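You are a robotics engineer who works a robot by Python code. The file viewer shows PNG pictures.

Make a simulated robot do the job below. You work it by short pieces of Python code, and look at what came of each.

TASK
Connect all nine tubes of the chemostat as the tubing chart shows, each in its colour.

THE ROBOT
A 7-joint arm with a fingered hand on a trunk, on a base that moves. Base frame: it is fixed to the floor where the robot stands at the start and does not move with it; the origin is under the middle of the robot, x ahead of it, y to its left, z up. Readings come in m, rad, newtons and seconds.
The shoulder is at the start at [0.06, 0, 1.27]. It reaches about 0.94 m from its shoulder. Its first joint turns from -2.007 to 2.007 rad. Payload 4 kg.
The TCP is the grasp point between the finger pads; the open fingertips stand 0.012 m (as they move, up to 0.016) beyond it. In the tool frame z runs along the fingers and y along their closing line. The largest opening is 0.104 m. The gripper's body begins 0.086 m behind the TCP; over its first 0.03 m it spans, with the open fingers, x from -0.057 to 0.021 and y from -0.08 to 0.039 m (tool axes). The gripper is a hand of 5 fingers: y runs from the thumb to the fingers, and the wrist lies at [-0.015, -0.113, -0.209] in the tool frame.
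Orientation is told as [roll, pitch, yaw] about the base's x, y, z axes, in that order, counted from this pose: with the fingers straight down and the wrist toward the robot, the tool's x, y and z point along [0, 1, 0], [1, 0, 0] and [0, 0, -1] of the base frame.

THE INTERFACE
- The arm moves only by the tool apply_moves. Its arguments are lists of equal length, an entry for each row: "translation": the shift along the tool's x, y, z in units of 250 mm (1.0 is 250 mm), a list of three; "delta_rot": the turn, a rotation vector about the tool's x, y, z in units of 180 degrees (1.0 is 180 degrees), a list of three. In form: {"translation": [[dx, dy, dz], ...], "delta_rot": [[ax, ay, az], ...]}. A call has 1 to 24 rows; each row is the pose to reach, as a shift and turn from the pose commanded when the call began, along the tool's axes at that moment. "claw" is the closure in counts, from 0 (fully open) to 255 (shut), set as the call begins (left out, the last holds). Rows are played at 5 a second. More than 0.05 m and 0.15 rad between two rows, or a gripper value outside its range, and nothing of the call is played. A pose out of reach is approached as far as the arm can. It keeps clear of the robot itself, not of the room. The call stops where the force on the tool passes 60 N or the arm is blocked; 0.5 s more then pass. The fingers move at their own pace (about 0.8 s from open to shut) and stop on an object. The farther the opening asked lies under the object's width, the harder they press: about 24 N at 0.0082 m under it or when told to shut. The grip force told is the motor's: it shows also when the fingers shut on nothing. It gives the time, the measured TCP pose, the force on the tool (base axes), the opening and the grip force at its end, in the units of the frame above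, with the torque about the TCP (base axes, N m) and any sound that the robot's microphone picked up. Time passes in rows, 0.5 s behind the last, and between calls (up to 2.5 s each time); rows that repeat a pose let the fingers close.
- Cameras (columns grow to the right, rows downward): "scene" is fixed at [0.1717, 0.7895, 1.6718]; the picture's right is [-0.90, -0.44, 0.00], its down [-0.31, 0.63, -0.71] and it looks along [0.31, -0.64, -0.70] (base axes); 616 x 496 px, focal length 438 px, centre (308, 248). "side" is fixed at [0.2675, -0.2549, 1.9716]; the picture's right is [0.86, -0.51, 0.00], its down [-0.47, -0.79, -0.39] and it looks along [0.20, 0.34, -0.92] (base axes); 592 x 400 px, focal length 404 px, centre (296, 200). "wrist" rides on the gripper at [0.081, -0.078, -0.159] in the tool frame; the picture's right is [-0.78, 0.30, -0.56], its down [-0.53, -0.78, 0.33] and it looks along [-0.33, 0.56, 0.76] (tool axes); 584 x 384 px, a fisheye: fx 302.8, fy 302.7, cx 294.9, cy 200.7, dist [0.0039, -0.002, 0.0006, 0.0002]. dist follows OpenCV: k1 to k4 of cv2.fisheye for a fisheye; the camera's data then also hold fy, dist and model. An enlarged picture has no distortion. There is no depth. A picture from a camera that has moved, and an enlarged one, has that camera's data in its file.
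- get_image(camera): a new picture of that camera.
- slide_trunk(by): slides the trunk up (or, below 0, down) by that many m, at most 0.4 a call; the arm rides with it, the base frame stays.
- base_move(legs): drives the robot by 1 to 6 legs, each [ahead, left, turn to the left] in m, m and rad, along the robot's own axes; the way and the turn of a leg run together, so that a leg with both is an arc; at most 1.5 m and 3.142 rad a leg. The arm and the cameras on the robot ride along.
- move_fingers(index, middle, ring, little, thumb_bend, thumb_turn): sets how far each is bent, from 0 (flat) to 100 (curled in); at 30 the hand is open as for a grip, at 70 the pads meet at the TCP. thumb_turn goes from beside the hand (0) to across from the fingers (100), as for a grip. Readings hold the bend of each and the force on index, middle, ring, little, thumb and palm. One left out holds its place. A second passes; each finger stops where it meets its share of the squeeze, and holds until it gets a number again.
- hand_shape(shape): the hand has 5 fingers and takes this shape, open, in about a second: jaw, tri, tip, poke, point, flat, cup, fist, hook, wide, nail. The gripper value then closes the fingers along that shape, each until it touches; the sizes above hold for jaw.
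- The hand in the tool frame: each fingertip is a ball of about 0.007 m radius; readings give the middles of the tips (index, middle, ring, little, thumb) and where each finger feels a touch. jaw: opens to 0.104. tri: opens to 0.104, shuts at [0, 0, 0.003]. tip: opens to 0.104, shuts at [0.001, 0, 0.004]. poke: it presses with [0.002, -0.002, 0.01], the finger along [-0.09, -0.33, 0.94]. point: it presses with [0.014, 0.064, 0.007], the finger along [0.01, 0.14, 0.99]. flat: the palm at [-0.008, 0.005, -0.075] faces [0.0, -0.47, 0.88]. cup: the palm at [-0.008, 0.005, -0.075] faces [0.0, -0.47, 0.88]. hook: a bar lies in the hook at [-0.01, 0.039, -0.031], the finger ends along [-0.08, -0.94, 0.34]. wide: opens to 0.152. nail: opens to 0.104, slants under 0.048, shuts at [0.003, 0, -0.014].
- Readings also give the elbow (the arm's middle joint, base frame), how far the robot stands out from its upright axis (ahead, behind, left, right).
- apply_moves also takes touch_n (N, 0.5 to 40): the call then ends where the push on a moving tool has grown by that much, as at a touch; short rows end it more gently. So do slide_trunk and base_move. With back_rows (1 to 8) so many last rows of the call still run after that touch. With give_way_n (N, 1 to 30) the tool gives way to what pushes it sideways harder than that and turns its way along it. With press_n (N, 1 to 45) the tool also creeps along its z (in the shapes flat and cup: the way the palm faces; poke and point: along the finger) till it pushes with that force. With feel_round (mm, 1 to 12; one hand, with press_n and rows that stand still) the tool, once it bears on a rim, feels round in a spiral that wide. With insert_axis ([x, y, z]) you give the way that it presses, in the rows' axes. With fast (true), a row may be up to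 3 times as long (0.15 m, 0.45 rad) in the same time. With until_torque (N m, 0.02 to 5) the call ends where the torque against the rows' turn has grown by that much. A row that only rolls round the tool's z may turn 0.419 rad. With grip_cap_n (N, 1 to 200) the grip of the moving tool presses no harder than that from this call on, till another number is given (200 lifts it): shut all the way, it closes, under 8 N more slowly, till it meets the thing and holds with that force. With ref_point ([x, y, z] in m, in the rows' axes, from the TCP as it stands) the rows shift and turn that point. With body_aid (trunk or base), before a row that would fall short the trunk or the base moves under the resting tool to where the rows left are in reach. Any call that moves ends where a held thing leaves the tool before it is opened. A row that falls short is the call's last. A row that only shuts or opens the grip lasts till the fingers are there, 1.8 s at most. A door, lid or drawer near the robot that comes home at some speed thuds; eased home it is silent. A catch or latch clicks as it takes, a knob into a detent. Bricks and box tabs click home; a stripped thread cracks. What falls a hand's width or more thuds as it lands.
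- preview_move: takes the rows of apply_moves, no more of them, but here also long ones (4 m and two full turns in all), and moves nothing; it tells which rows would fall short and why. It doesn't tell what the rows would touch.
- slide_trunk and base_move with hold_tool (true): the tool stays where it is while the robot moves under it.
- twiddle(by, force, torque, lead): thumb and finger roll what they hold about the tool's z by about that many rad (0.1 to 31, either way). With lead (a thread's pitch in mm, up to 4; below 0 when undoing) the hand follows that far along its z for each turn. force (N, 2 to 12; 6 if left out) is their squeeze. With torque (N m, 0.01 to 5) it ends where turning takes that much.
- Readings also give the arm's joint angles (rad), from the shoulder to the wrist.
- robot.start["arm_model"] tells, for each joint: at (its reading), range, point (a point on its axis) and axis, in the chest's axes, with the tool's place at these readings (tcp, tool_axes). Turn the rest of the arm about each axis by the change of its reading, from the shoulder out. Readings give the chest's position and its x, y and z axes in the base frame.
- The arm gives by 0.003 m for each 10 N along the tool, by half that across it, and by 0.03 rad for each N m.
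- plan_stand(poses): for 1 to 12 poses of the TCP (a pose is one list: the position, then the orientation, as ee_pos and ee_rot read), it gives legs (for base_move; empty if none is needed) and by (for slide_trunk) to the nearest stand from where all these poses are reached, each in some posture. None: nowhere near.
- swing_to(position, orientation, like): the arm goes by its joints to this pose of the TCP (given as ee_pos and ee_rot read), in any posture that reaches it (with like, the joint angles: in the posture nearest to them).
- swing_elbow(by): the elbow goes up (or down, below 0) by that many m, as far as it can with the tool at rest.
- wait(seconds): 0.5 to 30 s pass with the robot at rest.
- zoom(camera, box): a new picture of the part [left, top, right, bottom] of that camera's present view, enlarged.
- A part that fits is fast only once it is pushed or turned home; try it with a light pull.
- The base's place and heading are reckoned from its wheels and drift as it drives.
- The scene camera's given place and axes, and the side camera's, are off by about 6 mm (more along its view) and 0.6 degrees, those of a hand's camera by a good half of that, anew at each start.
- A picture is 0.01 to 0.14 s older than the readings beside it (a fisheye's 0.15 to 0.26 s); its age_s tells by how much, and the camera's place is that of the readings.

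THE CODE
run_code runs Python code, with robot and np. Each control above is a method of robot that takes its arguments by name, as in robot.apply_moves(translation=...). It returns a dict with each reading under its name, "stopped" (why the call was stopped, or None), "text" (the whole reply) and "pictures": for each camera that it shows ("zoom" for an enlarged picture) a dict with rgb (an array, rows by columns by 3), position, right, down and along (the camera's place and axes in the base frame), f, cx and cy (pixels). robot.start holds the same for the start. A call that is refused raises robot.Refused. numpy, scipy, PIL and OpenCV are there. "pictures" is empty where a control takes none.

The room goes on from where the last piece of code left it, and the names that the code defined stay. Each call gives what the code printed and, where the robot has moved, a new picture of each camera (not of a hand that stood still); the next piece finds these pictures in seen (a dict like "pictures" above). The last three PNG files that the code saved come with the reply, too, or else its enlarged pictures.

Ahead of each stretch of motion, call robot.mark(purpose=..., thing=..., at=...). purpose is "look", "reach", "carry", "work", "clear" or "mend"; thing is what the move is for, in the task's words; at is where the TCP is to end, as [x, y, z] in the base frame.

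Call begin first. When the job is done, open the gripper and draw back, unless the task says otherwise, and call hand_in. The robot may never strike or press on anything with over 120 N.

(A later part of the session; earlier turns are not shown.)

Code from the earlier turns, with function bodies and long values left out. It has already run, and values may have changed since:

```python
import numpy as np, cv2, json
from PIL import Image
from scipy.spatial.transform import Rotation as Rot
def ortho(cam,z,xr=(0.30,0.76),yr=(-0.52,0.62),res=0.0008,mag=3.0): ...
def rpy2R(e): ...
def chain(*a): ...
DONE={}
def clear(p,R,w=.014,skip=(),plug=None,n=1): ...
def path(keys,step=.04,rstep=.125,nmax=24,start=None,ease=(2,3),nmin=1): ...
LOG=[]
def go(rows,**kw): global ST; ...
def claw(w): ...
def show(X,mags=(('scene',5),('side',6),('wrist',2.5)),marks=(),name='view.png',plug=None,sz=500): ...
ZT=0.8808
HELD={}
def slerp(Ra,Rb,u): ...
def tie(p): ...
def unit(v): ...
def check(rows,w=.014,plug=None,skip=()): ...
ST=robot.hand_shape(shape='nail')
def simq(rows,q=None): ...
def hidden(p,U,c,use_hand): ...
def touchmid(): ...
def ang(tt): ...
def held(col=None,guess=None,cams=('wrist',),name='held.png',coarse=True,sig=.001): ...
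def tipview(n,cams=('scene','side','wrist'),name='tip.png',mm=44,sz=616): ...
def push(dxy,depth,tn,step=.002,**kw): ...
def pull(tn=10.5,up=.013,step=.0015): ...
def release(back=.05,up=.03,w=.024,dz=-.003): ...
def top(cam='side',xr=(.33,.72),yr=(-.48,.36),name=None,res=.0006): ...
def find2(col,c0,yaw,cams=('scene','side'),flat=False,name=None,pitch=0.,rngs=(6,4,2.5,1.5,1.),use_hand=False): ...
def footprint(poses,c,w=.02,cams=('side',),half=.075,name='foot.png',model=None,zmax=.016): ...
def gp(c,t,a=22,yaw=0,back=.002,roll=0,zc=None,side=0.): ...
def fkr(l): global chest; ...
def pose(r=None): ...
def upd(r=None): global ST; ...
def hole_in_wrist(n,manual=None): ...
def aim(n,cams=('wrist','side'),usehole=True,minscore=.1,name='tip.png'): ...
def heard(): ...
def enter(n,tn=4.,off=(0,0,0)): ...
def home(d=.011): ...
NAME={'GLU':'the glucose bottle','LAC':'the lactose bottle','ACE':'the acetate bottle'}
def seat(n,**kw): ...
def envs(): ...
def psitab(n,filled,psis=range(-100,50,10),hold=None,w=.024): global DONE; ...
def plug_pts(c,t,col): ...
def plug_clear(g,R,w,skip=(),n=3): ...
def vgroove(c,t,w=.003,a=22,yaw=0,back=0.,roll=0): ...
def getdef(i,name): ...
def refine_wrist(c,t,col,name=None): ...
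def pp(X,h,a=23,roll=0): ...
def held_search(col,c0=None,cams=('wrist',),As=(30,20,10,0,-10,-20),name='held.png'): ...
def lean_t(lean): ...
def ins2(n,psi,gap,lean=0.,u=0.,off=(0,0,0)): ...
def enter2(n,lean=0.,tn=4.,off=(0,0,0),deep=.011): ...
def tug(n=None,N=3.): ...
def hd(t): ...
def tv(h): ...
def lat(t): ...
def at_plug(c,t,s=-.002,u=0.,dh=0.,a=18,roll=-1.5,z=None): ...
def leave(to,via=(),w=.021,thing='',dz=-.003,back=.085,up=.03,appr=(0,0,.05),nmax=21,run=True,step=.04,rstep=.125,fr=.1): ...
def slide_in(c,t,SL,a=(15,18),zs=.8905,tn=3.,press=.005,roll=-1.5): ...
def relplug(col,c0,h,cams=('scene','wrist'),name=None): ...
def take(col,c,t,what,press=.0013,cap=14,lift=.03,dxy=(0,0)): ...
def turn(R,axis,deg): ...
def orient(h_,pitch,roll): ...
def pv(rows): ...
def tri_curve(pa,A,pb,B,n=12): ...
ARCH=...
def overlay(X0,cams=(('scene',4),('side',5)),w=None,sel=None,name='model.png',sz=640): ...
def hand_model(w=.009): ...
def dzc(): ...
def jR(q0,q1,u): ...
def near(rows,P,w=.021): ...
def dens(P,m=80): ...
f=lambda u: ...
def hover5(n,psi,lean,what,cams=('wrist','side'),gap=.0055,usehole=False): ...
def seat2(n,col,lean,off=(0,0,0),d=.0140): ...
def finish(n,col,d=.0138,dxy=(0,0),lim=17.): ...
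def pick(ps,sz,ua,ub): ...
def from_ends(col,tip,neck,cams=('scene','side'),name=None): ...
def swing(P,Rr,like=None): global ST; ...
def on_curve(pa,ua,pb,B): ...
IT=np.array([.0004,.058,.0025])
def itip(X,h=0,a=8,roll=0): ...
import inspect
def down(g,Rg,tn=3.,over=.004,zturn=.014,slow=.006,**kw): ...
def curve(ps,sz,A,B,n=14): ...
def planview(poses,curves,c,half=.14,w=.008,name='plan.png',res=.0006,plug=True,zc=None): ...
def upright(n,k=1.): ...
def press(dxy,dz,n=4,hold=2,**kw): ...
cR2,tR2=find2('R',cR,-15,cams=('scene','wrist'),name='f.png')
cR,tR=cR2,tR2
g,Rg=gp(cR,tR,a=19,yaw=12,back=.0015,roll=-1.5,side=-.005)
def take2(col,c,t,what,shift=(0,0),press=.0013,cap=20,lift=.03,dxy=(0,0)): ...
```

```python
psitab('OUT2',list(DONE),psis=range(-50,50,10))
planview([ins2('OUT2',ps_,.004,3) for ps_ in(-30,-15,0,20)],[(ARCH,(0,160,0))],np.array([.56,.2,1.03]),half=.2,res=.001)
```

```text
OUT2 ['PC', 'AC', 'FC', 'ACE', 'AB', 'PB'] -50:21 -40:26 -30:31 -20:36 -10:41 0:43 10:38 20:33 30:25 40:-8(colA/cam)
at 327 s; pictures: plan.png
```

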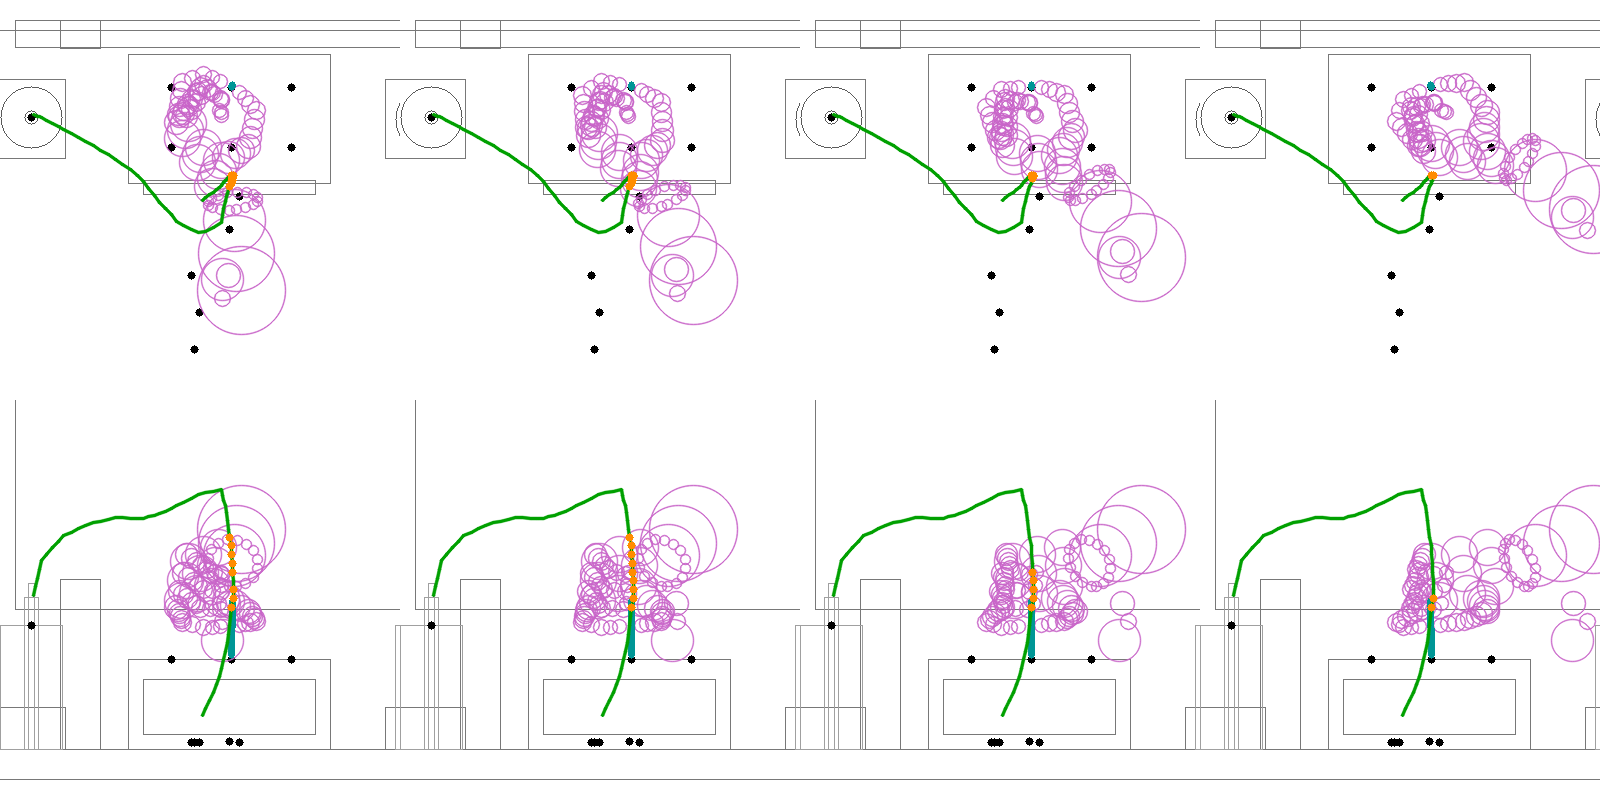

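```python
p,R=pose(); h,Rh=ins2('OUT2',10,.014,3); pl=(HELD['c'],HELD['t'])
print(h,np.degrees(Rot.from_matrix(Rh@R.T).magnitude()))
keys=[(np.array([.528,.033,.97]),slerp(R,Rh,.08)),(np.array([.535,.05,1.06]),slerp(R,Rh,.45)),(np.array([.63,.11,1.05]),slerp(R,Rh,.95)),(h+[-.012,-.014,.008],Rh),(h,Rh)]
rows=path(keys,step=.03,rstep=.115,ease=(2,4)); rows+=[rows[-1]]
ok=check(rows,w=.008,plug=pl); qs,_=simq(rows); print(qs[::3].round(2)); print(near(rows,dens(ARCH),.008)); print([clear(*r,.008,plug=pl) for r in rows])
```

```text
[0.6867 0.1729 1.0106] 118.7293827658612
rows 24 steps [0.028 0.114] least 22 (0.014, 'pump', 'ptip') end (0.014, 'pump', 'ptip') forearm (0.083, 'colA') qend [-0.22  0.88 -0.21  1.68 -1.03 -0.97 -0.74] ik 0.0001
   ['every row is in reach']
[[ 0.06  0.78 -0.14  1.96 -1.22 -0.6   1.1 ]
 [ 0.01  0.57 -0.18  2.07 -1.24 -0.61  0.89]
 [-0.03  0.45 -0.21  2.13 -1.19 -0.66  0.56]
 [-0.07  0.43 -0.23  2.14 -1.13 -0.74  0.21]
 [-0.1   0.49 -0.24  2.09 -1.08 -0.85 -0.13]
 [-0.13  0.6  -0.25  2.   -1.08 -0.96 -0.45]
 [-0.17  0.76 -0.24  1.83 -1.08 -1.02 -0.71]
 [-0.21  0.87 -0.21  1.69 -1.04 -0.98 -0.74]]
[(0, 133, 'iPIP'), (1, 126, 'iPIP'), (2, 117, 'iPIP'), (3, 108, 'iPIP'), (4, 102, 'iPIP'), (5, 96, 'iPIP'), (6, 91, 'iPIP'), (7, 84, 'iPIP'), (8, 78, 'iPIP'), (9, 70, 'iPIP'), (10, 63, 'iPIP'), (11, 55, 'iPIP'), (12, 47, 'iPIP'), (13, 38, 'iPIP'), (14, 30, 'iPIP'), (15, 22, 'iPIP'), (16, 14, 'iPIP'), (17, 8, 'iPIP'), (18, 0, 'iPIP'), (19, -5, 'iMCP'), (20, -8, 'palm'), (21, -4, 'palm'), (22, 0, 'palm'), (23, 0, 'palm')]
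[(0.024, 'colA', 'palm'), (0.0225, 'pump', 'iPIP'), (0.0261, 'pump', 'iDIP'), (0.0373, 'pump', 'iDIP'), (0.0515, 'pump', 'iDIP'), (0.0648, 'pump', 'iDIP'), (0.0761, 'pump', 'iDIP'), (0.0822, 'pump', 'pbody'), (0.0845, 'pump', 'pbody'), (0.0841, 'pump', 'ptip'), (0.0816, 'pump', 'ptip'), (0.0777, 'pump', 'ptip'), (0.0728, 'pump', 'ptip'), (0.0675, 'pump', 'ptip'), (0.0628, 'pump', 'ptip'), (0.0592, 'pump', 'ptip'), (0.055, 'pump', 'ptip'), (0.0494, 'pump', 'ptip'), (0.0394, 'pump', 'ptip'), (0.029, 'pump', 'ptip'), (0.0213, 'pump', 'ptip'), (0.0164, 'pump', 'ptip'), (0.014, 'pump', 'ptip'), (0.014, 'pump', 'ptip')]
at 327 s; pictures: scene, wrist, side
```

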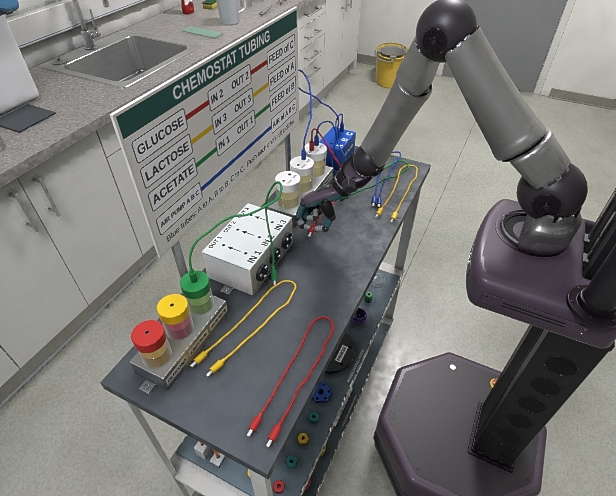

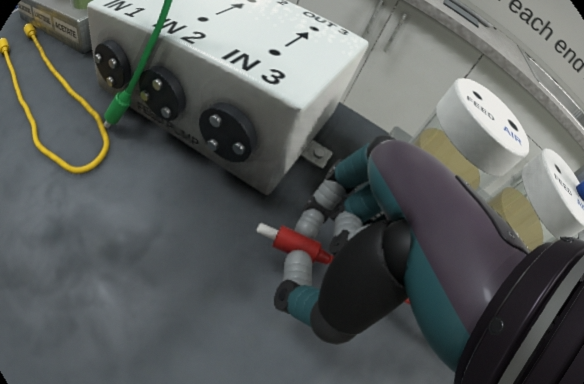

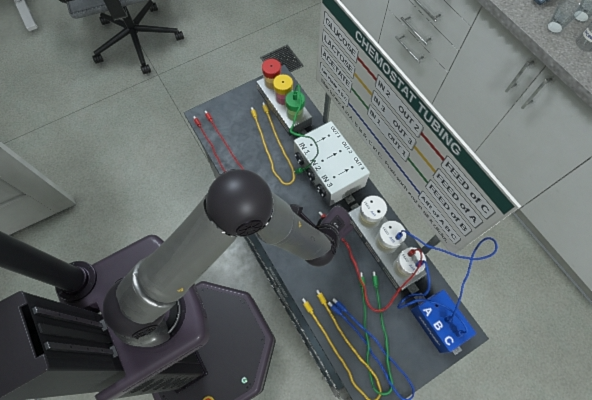

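```python
robot.mark(purpose='carry',thing='red tube end to pump OUT 2',at=h.tolist()); go(rows)
held_search('R',name=None); e=aim('OUT2',cams=('wrist','side'),usehole=False)
ps=show(np.array([.6,.05,1.0]),mags=(('scene',2.6),('side',2.4)),sz=560)
```

```text
t 332.5 stop None pos [0.6857, 0.1739, 1.0115] F [0.2, -1.9, -0.7] T [0.06, -0.03, 0.0] w 0.0066 grip 9.3 ff [8.8, 0.0, 0.0, 0.0, 9.0, 0.0]
  q [-0.218, 0.876, -0.206, 1.684, -1.025, -0.979, -0.744] elbow [0.3194, 0.0564, 1.3955] trunk [-0.754, 0.236] tips [0.0055, 0.0093, -0.0128] [0.003, -0.0133, -0.0148]
  > touch: [[0.0053, 0.0047, -0.0136], -, -, -, [0.0031, -0.0082, -0.0153]]
  > joints allow a turn about the tool's z of: [5.236, -3.316]
  > stops so far: 1
  off [-0.9604  0.6387  1.1509] [ 0.37  0.09 -0.02]
held [  6.3  -1.6 -12. ] a,side (np.float64(17.9), np.float64(-0.6)) pinch at -3.4 miss [ 0.4  0.1 -1.3] inl 56 60 shift [[-0.0, 0.0]] | world tip [0.6709 0.1672 0.9858] tilt [-3.7 -4.2]
held [  6.3  -1.5 -11.9] a,side (np.float64(18.6), np.float64(-1.0)) pinch at -3.3 miss [ 0.5  0.  -1.4] inl 55 59 shift [[-0.0, 0.0]] | world tip [0.6714 0.1672 0.9858] tilt [-2.9 -4.5]
all views: moved [ 0.3 -0.2  1.4] points [64, 20] inl 76 84 shift [[-1.2, -0.9], [0.1, -0.2]]
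tip to port mm [  0.1   1.7 -16.3] tilt [-0.9 -4.1]
at 342 s; pictures: scene, wrist, side, tip.png, view.png
```

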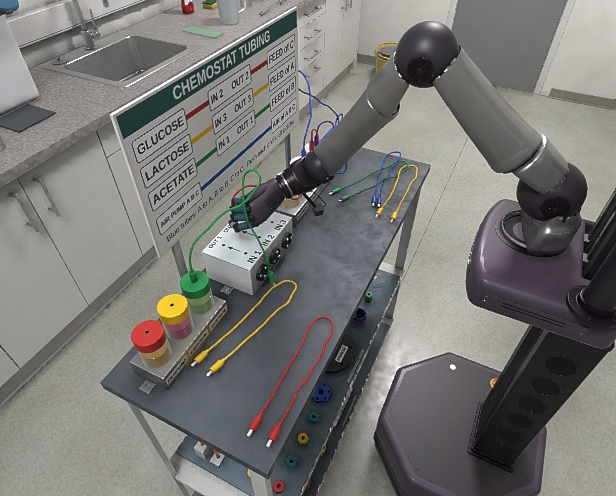

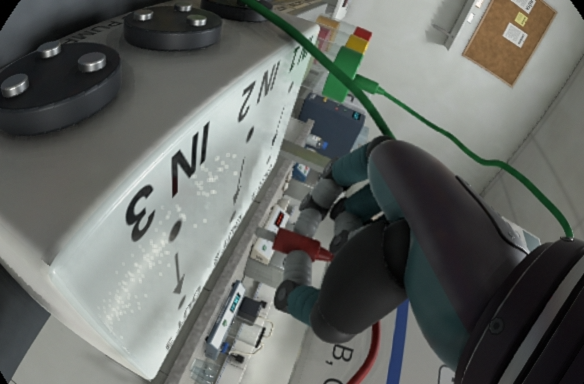

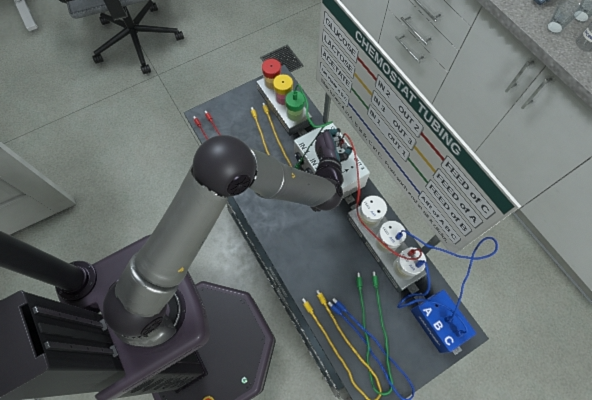

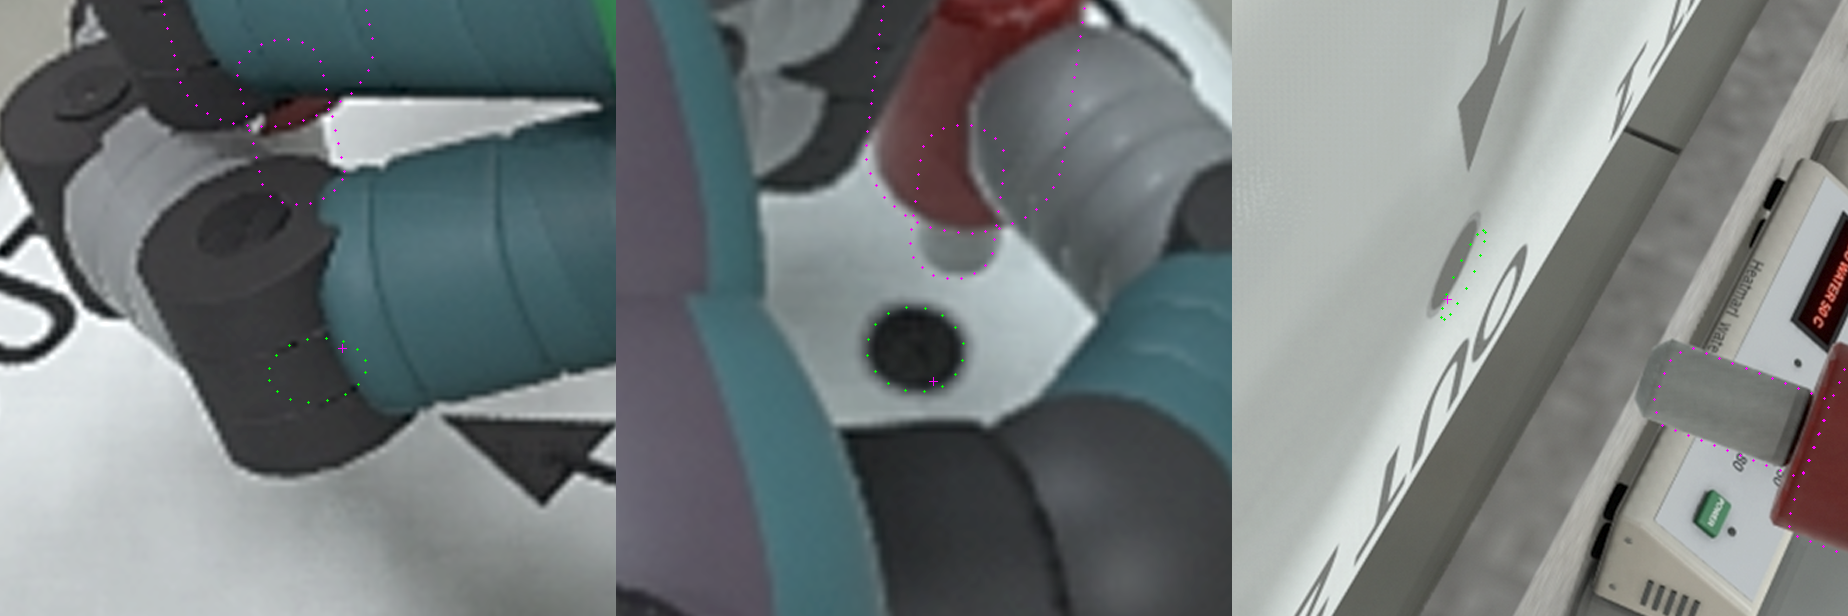

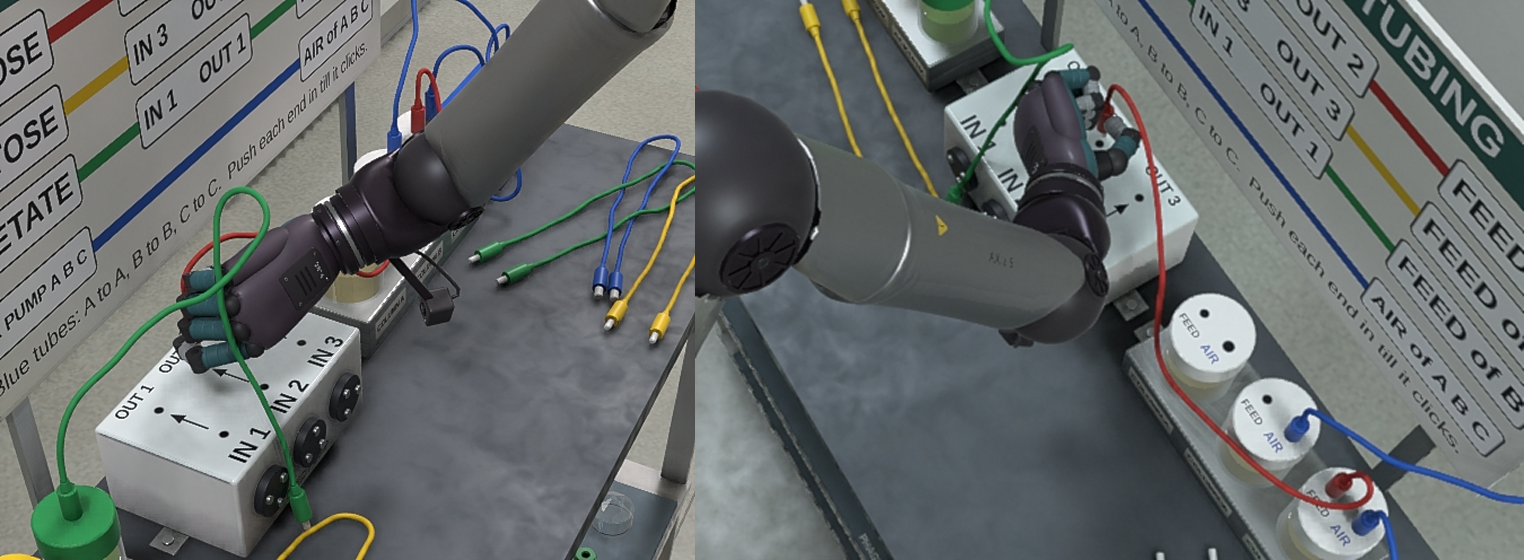

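```python
def meanF():
    for l in ST['text'].split('\n'):
        if l.startswith('mean force'): return np.array(eval(l.split(':',1)[1]))
    return np.array(ST['contact_force'])
def home(n,col,first=.0115,F0=(0,0,0),dxy0=None):
    "press the entered tip home, taking off the side load between the pushes"
    F=np.array(ST['contact_force'])-F0; dxy=np.clip(F[:2]*.0005,-.001,.001) if dxy0 is None else dxy0
    robot.mark(purpose='work',thing='push the tube end home in '+NAME[n],at=(pose()[0]-[0,0,.006]).tolist())
    press(dxy,first,n=6,hold=2,grip_cap_n=22); ok=any('snap' in h for h in heard())
    for k in range(3):
        if ok or ST['width']<.004: break
        F=meanF()-F0
        if F[2]>21: break
        press(np.clip(F[:2]*.0008,-.0022,.0022),float(np.clip((19.5+1.5*k-F[2])/2000,.0015,.006)),n=3,hold=2); ok=any('snap' in h for h in heard())
    if ok:
        F=tug(n,3.5); print('pull N',F)
        if F<-1.2: DONE[n]=col
    tipview(n); print('snapped',ok,DONE); return ok
def seat3(n,col,lean,off=(0,0,0),F0=(0,0,0)):
    dep=enter2(n,lean,tn=3.5,off=off)
    if dep>.0035 and ST['width']>.004 and np.linalg.norm((np.array(ST['contact_force'])-F0)[:2])<3: return home(n,col,first=float(np.clip(.0175-dep,.007,.0125)),F0=F0)
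    tipview(n); return False
ok=seat3('OUT2','R',2,F0=np.array([0,-.8,0]))
```

```text
t 344.6 stop stopped in row 9: the force on the tool changed by as much as was asked; the commanded pose now lies on the row's line, as far along as the tool got pos [0.6852, 0.1739, 0.9895] F [-0.8, -1.6, -0.9] T [-0.02, -0.04, 0.02] w 0.0055 grip 13.8 ff [12.7, 0.0, 0.0, 0.0, 13.2, 0.1]
  q [-0.188, 0.939, -0.183, 1.663, -1.005, -1.031, -0.74] elbow [0.3364, 0.0524, 1.3817] trunk [-0.754, 0.236] tips [0.0032, 0.0084, -0.013] [0.003, -0.0133, -0.0148]
  > touch: [[0.0041, 0.0046, -0.0128], -, -, -, [0.0031, -0.0074, -0.0147]]
  > joints allow a turn about the tool's z of: [4.887, -3.316]
  > stops so far: 1
  > stopped in row 9: the force on the tool changed by as much as was asked; the commanded pose now lies on the row's line, as far along as the tool got
  off [0.0474 0.0871 5.2063] [-0.38  0.25 -0.1 ]
depth mm 5.2
t 346.2 stop None pos [0.6857, 0.1739, 0.9855] F [0.5, 2.3, 11.9] T [0.03, 0.15, -0.04] w 0.0054 grip 21.7 ff [21.2, 0.0, 0.0, 0.1, 20.7, 0.1]
  q [-0.185, 0.958, -0.18, 1.651, -0.997, -1.042, -0.75] elbow [0.3427, 0.0551, 1.3735] trunk [-0.754, 0.236] tips [0.0047, 0.0094, -0.0138] [0.0007, -0.0123, -0.0168]
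  > mean force: [-0.96, 1.04, 11.46]
  > touch: [[0.0049, 0.004, -0.0144], -, -, -, [0.0016, -0.0072, -0.0152]]
  > joints allow a turn about the tool's z of: [4.887, -3.316]
  > stops so far: 1
  off [1.0562 0.422  7.596 ] [ 0.47 -0.31 -0.  ]
  sank 4.3 []
t 347.3 stop None pos [0.6865, 0.1742, 0.9811] F [-1.1, 1.2, 12.6] T [0.01, 0.17, -0.02] w 0.0055 grip 22.2 ff [21.1, 0.0, 0.0, 0.0, 22.5, 0.0]
  q [-0.187, 0.969, -0.178, 1.649, -0.99, -1.044, -0.759] elbow [0.3432, 0.0524, 1.373] trunk [-0.754, 0.236] tips [0.0047, 0.0094, -0.0138] [-0.0004, -0.0122, -0.0158]
  > mean force: [-1.25, -0.32, 13.1]
  > touch: [[0.0062, 0.0051, -0.014], -, -, -, [0.0002, -0.007, -0.015]]
  > joints allow a turn about the tool's z of: [4.712, -3.316]
  > heard: snap
  > stops so far: 1
  off [ 0.8392 -0.9775 -1.109 ] [0.01 0.02 0.  ]
  sank 4.9 ['heard: snap']
t 348.7 stop None pos [0.6855, 0.1739, 0.9842] F [0.9, -0.6, -2.7] T [0.01, -0.06, -0.02] w 0.0052 grip 14.3 ff [12.6, 0.0, 0.0, 0.0, 13.5, 0.1]
  q [-0.187, 0.951, -0.182, 1.662, -0.997, -1.037, -0.756] elbow [0.3413, 0.0525, 1.3749] trunk [-0.754, 0.236] tips [0.0046, 0.0088, -0.0128] [0.0033, -0.0133, -0.0153]
  > touch: [[0.004, 0.0045, -0.0124], -, -, -, [0.0026, -0.0077, -0.0155]]
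  > joints allow a turn about the tool's z of: [4.887, -3.316]
  > stops so far: 1
  off [-0.4912 -1.5558 -7.6067] [-0.45  0.16 -0.07]
pull N -2.7
snapped True {'PC': 'B', 'AC': 'B', 'FC': 'R', 'ACE': 'G', 'AB': 'B', 'PB': 'B', 'OUT2': 'R'}
at 349 s; pictures: scene, wrist, side, tip.png
```

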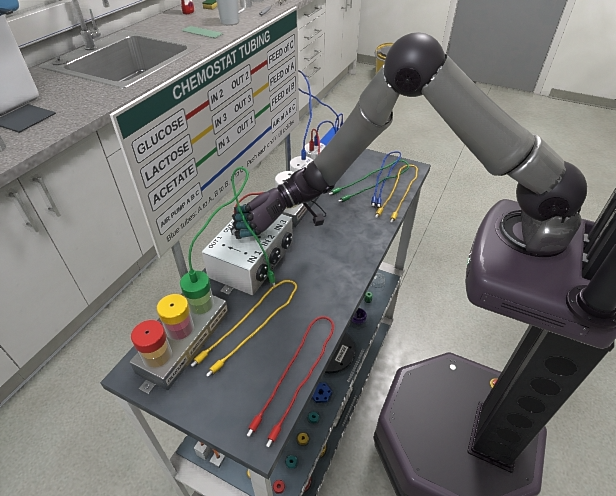

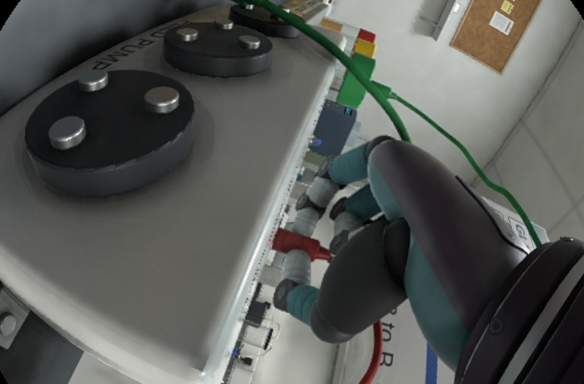

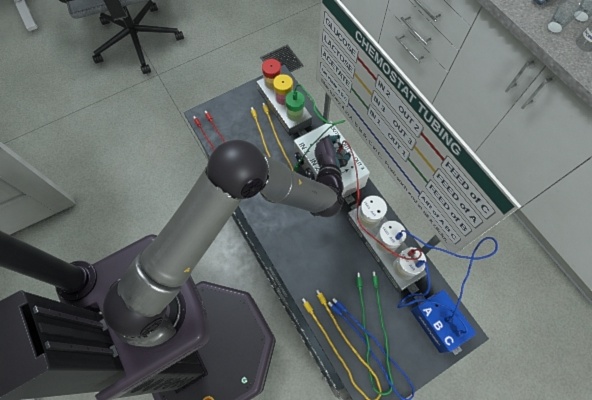

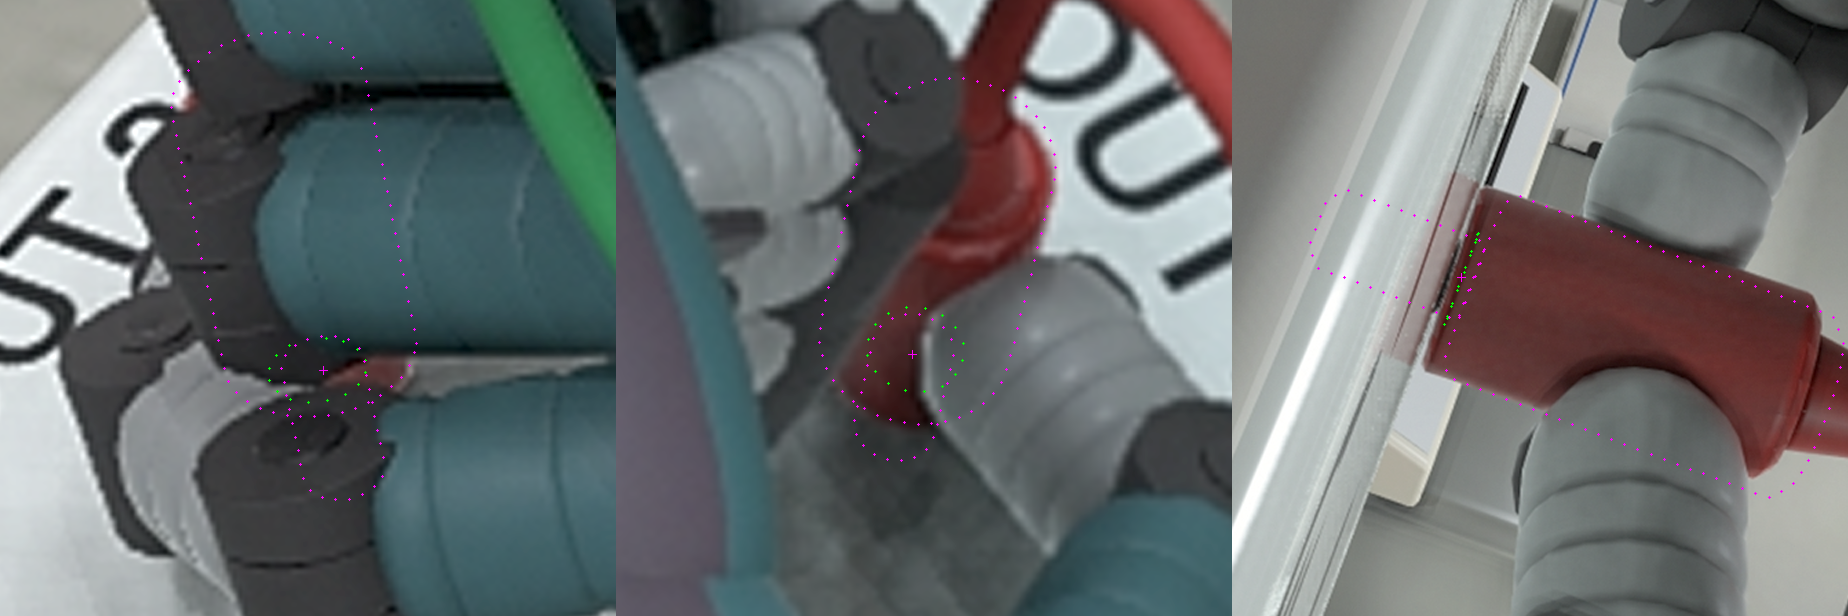

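```python
o1=ortho('side',ZT+.004,xr=(.33,.66),yr=(-.47,-.08),res=.0005,mag=4); o2=ortho('scene',ZT+.004,xr=(.33,.66),yr=(-.47,-.08),res=.0005,mag=6)
Image.fromarray(np.hstack([o1,o2])).save('o.png')
ps=show(np.array([.42,-.37,.89]),mags=(('scene',6),('side',5)),sz=560)
```

```text
at 349 s; pictures: o.png, view.png
```

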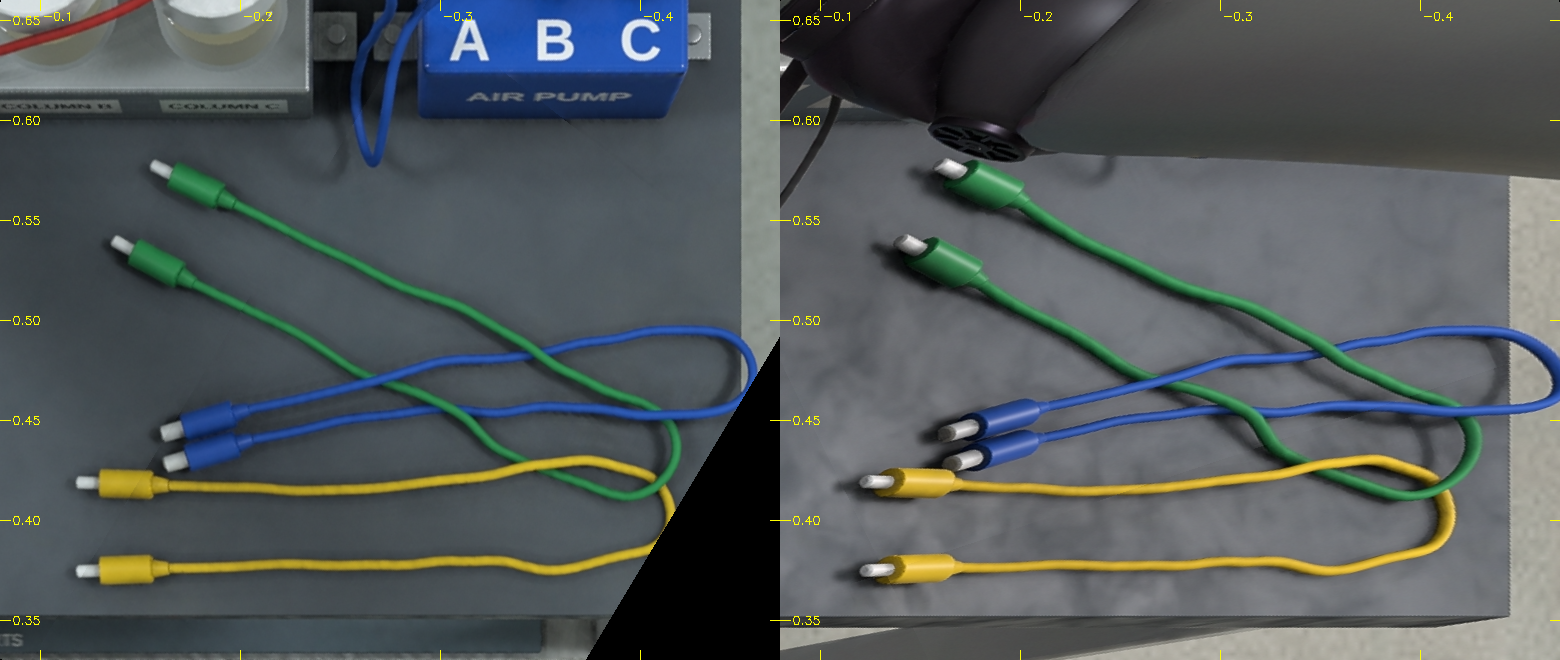

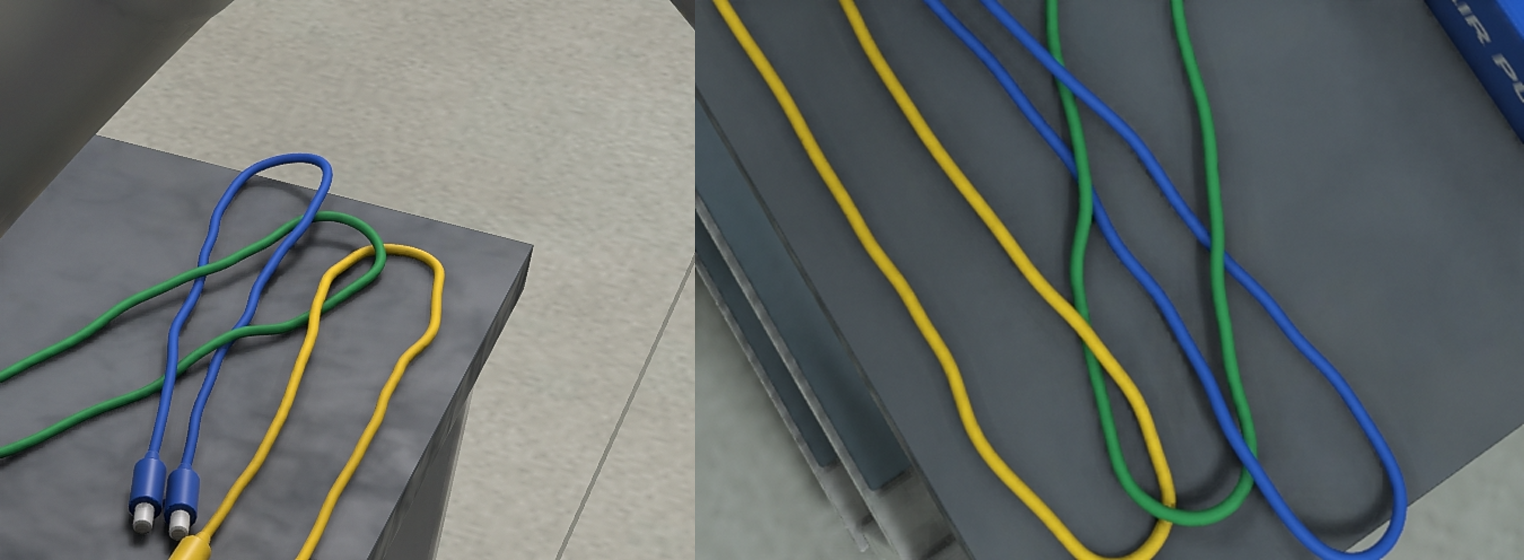

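```python
cGa,tGa=find2('G',(.530,-.158),31,name='f.png'); cGb,tGb=find2('G',(.567,-.178),27,name='f2.png')
for r in LOG:
    if r['width']>.1 and r.get('shape')=='nail': R_=rpy2R(r['ee_rot']); print(np.array(r['ee_pos'])+R_@IT,np.array(r['ee_pos'])+R_@np.array([0,-.0603,.0026]),R_[:,0].round(2),R_[:,1].round(2))
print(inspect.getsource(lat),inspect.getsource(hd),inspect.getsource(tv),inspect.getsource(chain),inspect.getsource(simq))
print((cGb-cGa)@lat(tGa),(cGb-cGa)@tGa)
```

```text
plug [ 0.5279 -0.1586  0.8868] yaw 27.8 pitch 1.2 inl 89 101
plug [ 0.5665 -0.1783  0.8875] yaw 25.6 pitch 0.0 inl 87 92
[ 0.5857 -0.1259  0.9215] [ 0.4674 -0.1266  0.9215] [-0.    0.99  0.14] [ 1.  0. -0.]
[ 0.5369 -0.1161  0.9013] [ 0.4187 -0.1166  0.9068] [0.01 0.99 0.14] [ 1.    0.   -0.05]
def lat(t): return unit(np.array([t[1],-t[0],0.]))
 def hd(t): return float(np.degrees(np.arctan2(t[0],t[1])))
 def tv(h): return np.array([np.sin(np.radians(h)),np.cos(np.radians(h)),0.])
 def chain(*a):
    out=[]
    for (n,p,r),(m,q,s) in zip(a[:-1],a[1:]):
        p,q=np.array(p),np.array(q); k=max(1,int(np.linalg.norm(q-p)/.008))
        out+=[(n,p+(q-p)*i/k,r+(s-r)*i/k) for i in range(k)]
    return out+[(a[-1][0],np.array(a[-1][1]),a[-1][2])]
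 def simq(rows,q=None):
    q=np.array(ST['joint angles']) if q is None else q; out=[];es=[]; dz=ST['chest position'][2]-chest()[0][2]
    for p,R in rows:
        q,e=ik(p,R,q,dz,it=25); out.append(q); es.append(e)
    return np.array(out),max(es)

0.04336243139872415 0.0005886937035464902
at 349 s; pictures: f.png, f2.png
```

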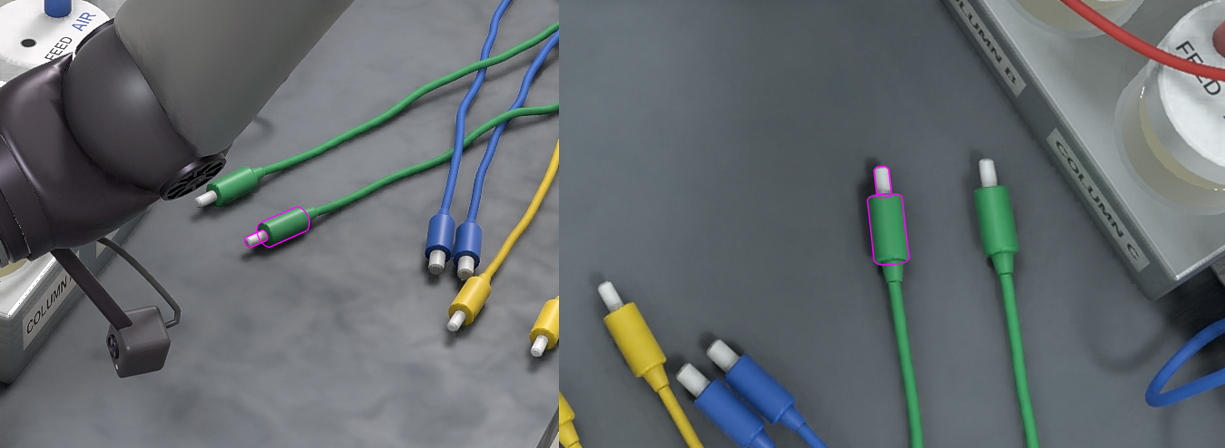

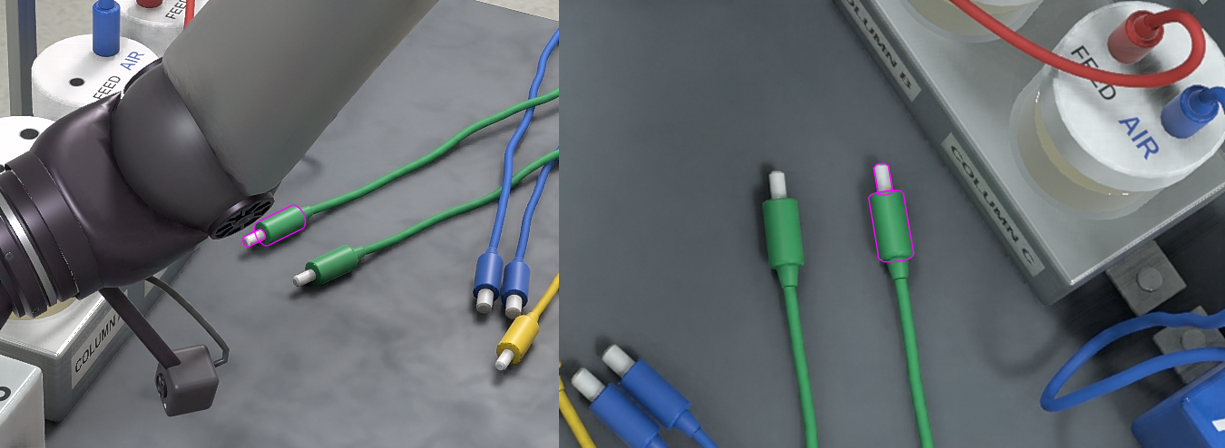

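```python
for w in(.028,.036):
  for a in(14,20):
    off=-(w/2-.009)
    print(w,a,[(y,clear(*gp(cGb,tGb,a=a,yaw=y,back=.002,roll=-1.5,side=off),w,skip=('table',))) for y in(0,-10,-17,-24)])
print(itip((0,0,0),10,8,8)[1][:,1], itip((0,0,0),10,8,-8)[1][:,1])
ps=show(np.array([.6,-.06,.98]),mags=(('scene',3),('side',4)),sz=560)
```

```text
0.028 14 [(0, (-0.0132, 'rackC', 'iPIP')), (-10, (-0.0083, 'rackC', 'iPIP')), (-17, (-0.0042, 'rackC', 'iPIP')), (-24, (0.0003, 'rackC', 'iPIP'))]
0.028 20 [(0, (-0.0123, 'rackC', 'iPIP')), (-10, (-0.0071, 'rackC', 'iPIP')), (-17, (-0.0028, 'rackC', 'iPIP')), (-24, (0.0019, 'rackC', 'iPIP'))]
0.036 14 [(0, (-0.0123, 'rackC', 'iPIP')), (-10, (-0.0075, 'rackC', 'iPIP')), (-17, (-0.0035, 'rackC', 'iPIP')), (-24, (0.0009, 'rackC', 'iPIP'))]
0.036 20 [(0, (-0.0114, 'rackC', 'iPIP')), (-10, (-0.0063, 'rackC', 'iPIP')), (-17, (-0.0021, 'rackC', 'iPIP')), (-24, (0.0025, 'rackC', 'iPIP'))]
[ 0.9752 -0.172  -0.1392] [ 0.9752 -0.172   0.1392]
at 349 s; pictures: view.png
```

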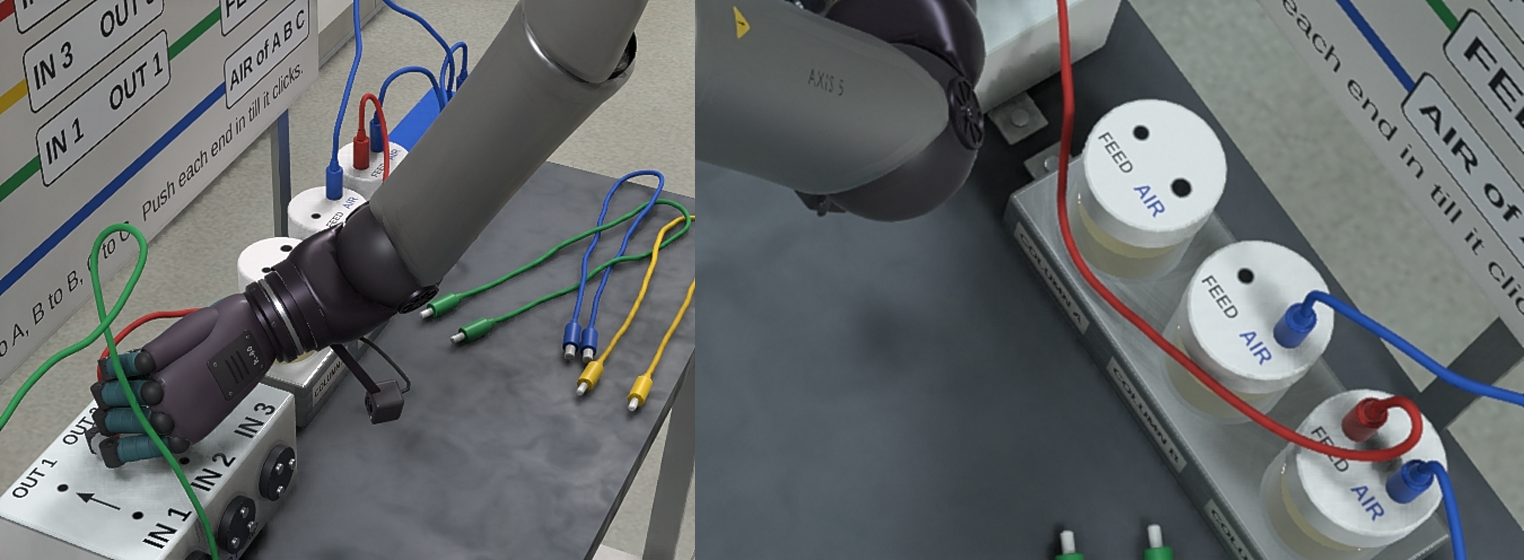

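```python
ZR=.8905
def IP(X,z=0.,h=15,a=10,roll=6): return itip((X[0],X[1],ZR+z),h,a,roll)
la,lb=lat(tGa),lat(tGb); A0=cGa+.0215*la-.002*tGa
gA,RA=IP(A0,.03)
p,R=pose(); p1=p+[0,0,-.0012]; d=unit(np.r_[R[:2,2],0]); mid=(np.array([.505,.03,1.05]),slerp(R,RA,.45))
keys=[(p1-d*.03+[0,0,.005],R),(p1-d*.11+[0,-.012,.04],slerp(R,RA,.04)),(np.array([.52,.10,1.06]),slerp(R,RA,.25)),mid]
rows=[(p1,R),(p1,R)]+path(keys,step=.036,rstep=.12,start=(p1,R),ease=(5,1))
print([clear(*r,.021) for r in rows[2:]])
if check(rows[3:],w=.021):
    robot.mark(purpose='clear',thing='red tube end in pump OUT 2',at=mid[0].tolist()); go(rows,claw=claw(.021))
```

```text
[(0.0035, 'plugOUT2', 'ttip'), (0.011, 'plugOUT2', 'ttip'), (0.0169, 'pump', 'ttip'), (0.0247, 'pump', 'tIP'), (0.0356, 'pump', 'tIP'), (0.0521, 'pump', 'ttip'), (0.0701, 'pump', 'ttip'), (0.0851, 'pump', 'ttip'), (0.0959, 'pump', 'ttip'), (0.1037, 'pump', 'ttip'), (0.1085, 'pump', 'itip'), (0.1107, 'pump', 'itip'), (0.1118, 'pump', 'itip'), (0.1119, 'pump', 'iDIP')]
rows 13 steps [0.035 0.119] least 0 (0.011, 'plugOUT2', 'ttip') end (0.1119, 'pump', 'iDIP') forearm (0.073, 'colA') qend [-0.04  0.34 -0.18  2.37 -0.69 -0.78 -0.21] ik 0.0
   ['every row is in reach']
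t 352.6 stop None pos [0.5036, 0.0309, 1.0508] F [0.0, 0.7, -1.5] T [0.02, 0.02, 0.02] w 0.0219 grip 0.1 ff [0.1, 0.1, 0.0, 0.1, 0.0, 0.0]
  q [-0.042, 0.333, -0.182, 2.379, -0.686, -0.785, -0.222] elbow [0.174, 0.0024, 1.5026] trunk [-0.754, 0.236] tips [0.0018, 0.0177, -0.0148] [0.0035, -0.0169, -0.0145]
  > joints allow a turn about the tool's z of: [6.283, -5.236]
  > stops so far: 1
  off [-1.5275  0.2876  0.5496] [-0.   -0.15 -0.05]
at 353 s; pictures: scene, wrist, side
```

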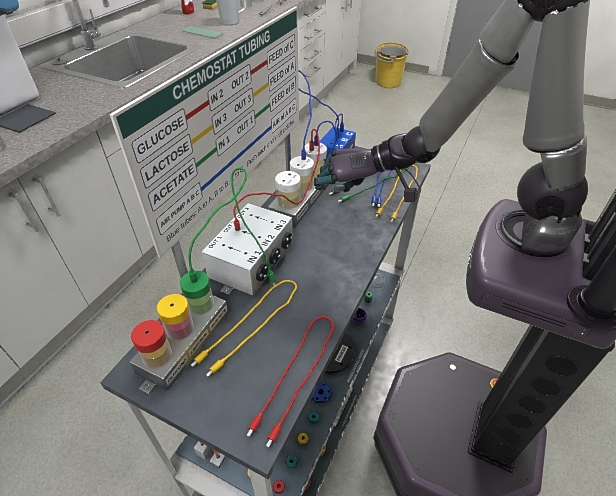

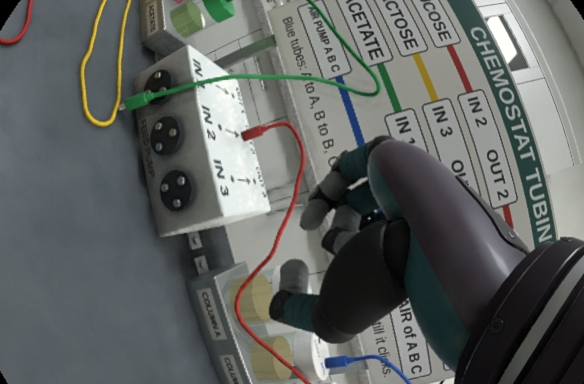

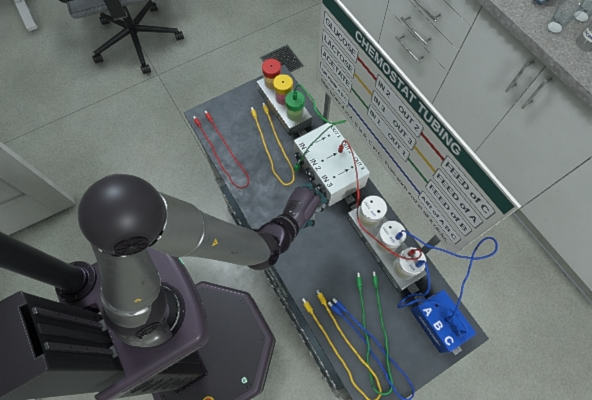

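```python
p,R=pose(); g0,R0_=IP(A0,.016)
rows=path([(np.array([.49,-.07,1.02]),slerp(R,R0_,.6)),(g0+[0,.003,.05],R0_),(g0,R0_)],step=.036,rstep=.12,ease=(1,3)); rows+=[rows[-1]]
print([ (r[0]+r[1]@IT).round(3).tolist() for r in rows])
if check(rows,w=.03):
    robot.mark(purpose='reach',thing='near green tube end, to rake it aside',at=g0.tolist()); go(rows,claw=0)
    p,R=pose(); print(p+R@np.array(ST['fingertips'][0]),A0)
    ps=show(A0,mags=(('scene',6),('side',6),('wrist',2.5)),sz=480)
```

```text
[[0.542, 0.061, 1.066], [0.544, 0.042, 1.06], [0.546, 0.022, 1.054], [0.547, 0.002, 1.048], [0.548, -0.019, 1.04], [0.549, -0.04, 1.032], [0.549, -0.061, 1.022], [0.549, -0.083, 1.012], [0.548, -0.105, 0.999], [0.548, -0.128, 0.983], [0.547, -0.152, 0.958], [0.546, -0.165, 0.933], [0.546, -0.169, 0.915], [0.546, -0.17, 0.906], [0.546, -0.17, 0.906]]
rows 15 steps [0.029 0.115] least 13 (0.0386, 'table', 'iDIP') end (0.0386, 'table', 'iDIP') forearm (0.188, 'table') qend [ 0.51  0.69 -0.    2.   -1.38 -0.27  1.26] ik 0.0001
   ['every row is in reach']
t 356.5 stop None pos [0.4926, -0.1545, 0.9138] F [0.2, -1.3, 0.6] T [0.01, -0.02, 0.01] w 0.0981 grip 0.0 ff [0.0, 0.0, 0.0, 0.0, 0.0, 0.1]
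  q [0.473, 0.695, -0.037, 1.997, -1.381, -0.29, 1.278] elbow [0.2557, -0.1006, 1.4413] trunk [-0.754, 0.236] tips [-0.0003, 0.0595, 0.0021] [0.0004, -0.0595, 0.0023]
  > joints allow a turn about the tool's z of: [3.665, -5.76]
  > stops so far: 1
  off [ 1.8092  1.6422 -1.9642] [0.24 0.15 0.11]
[ 0.5491 -0.1701  0.905 ] [ 0.546  -0.1704  0.8868]
at 357 s; pictures: scene, wrist, side, view.png
```

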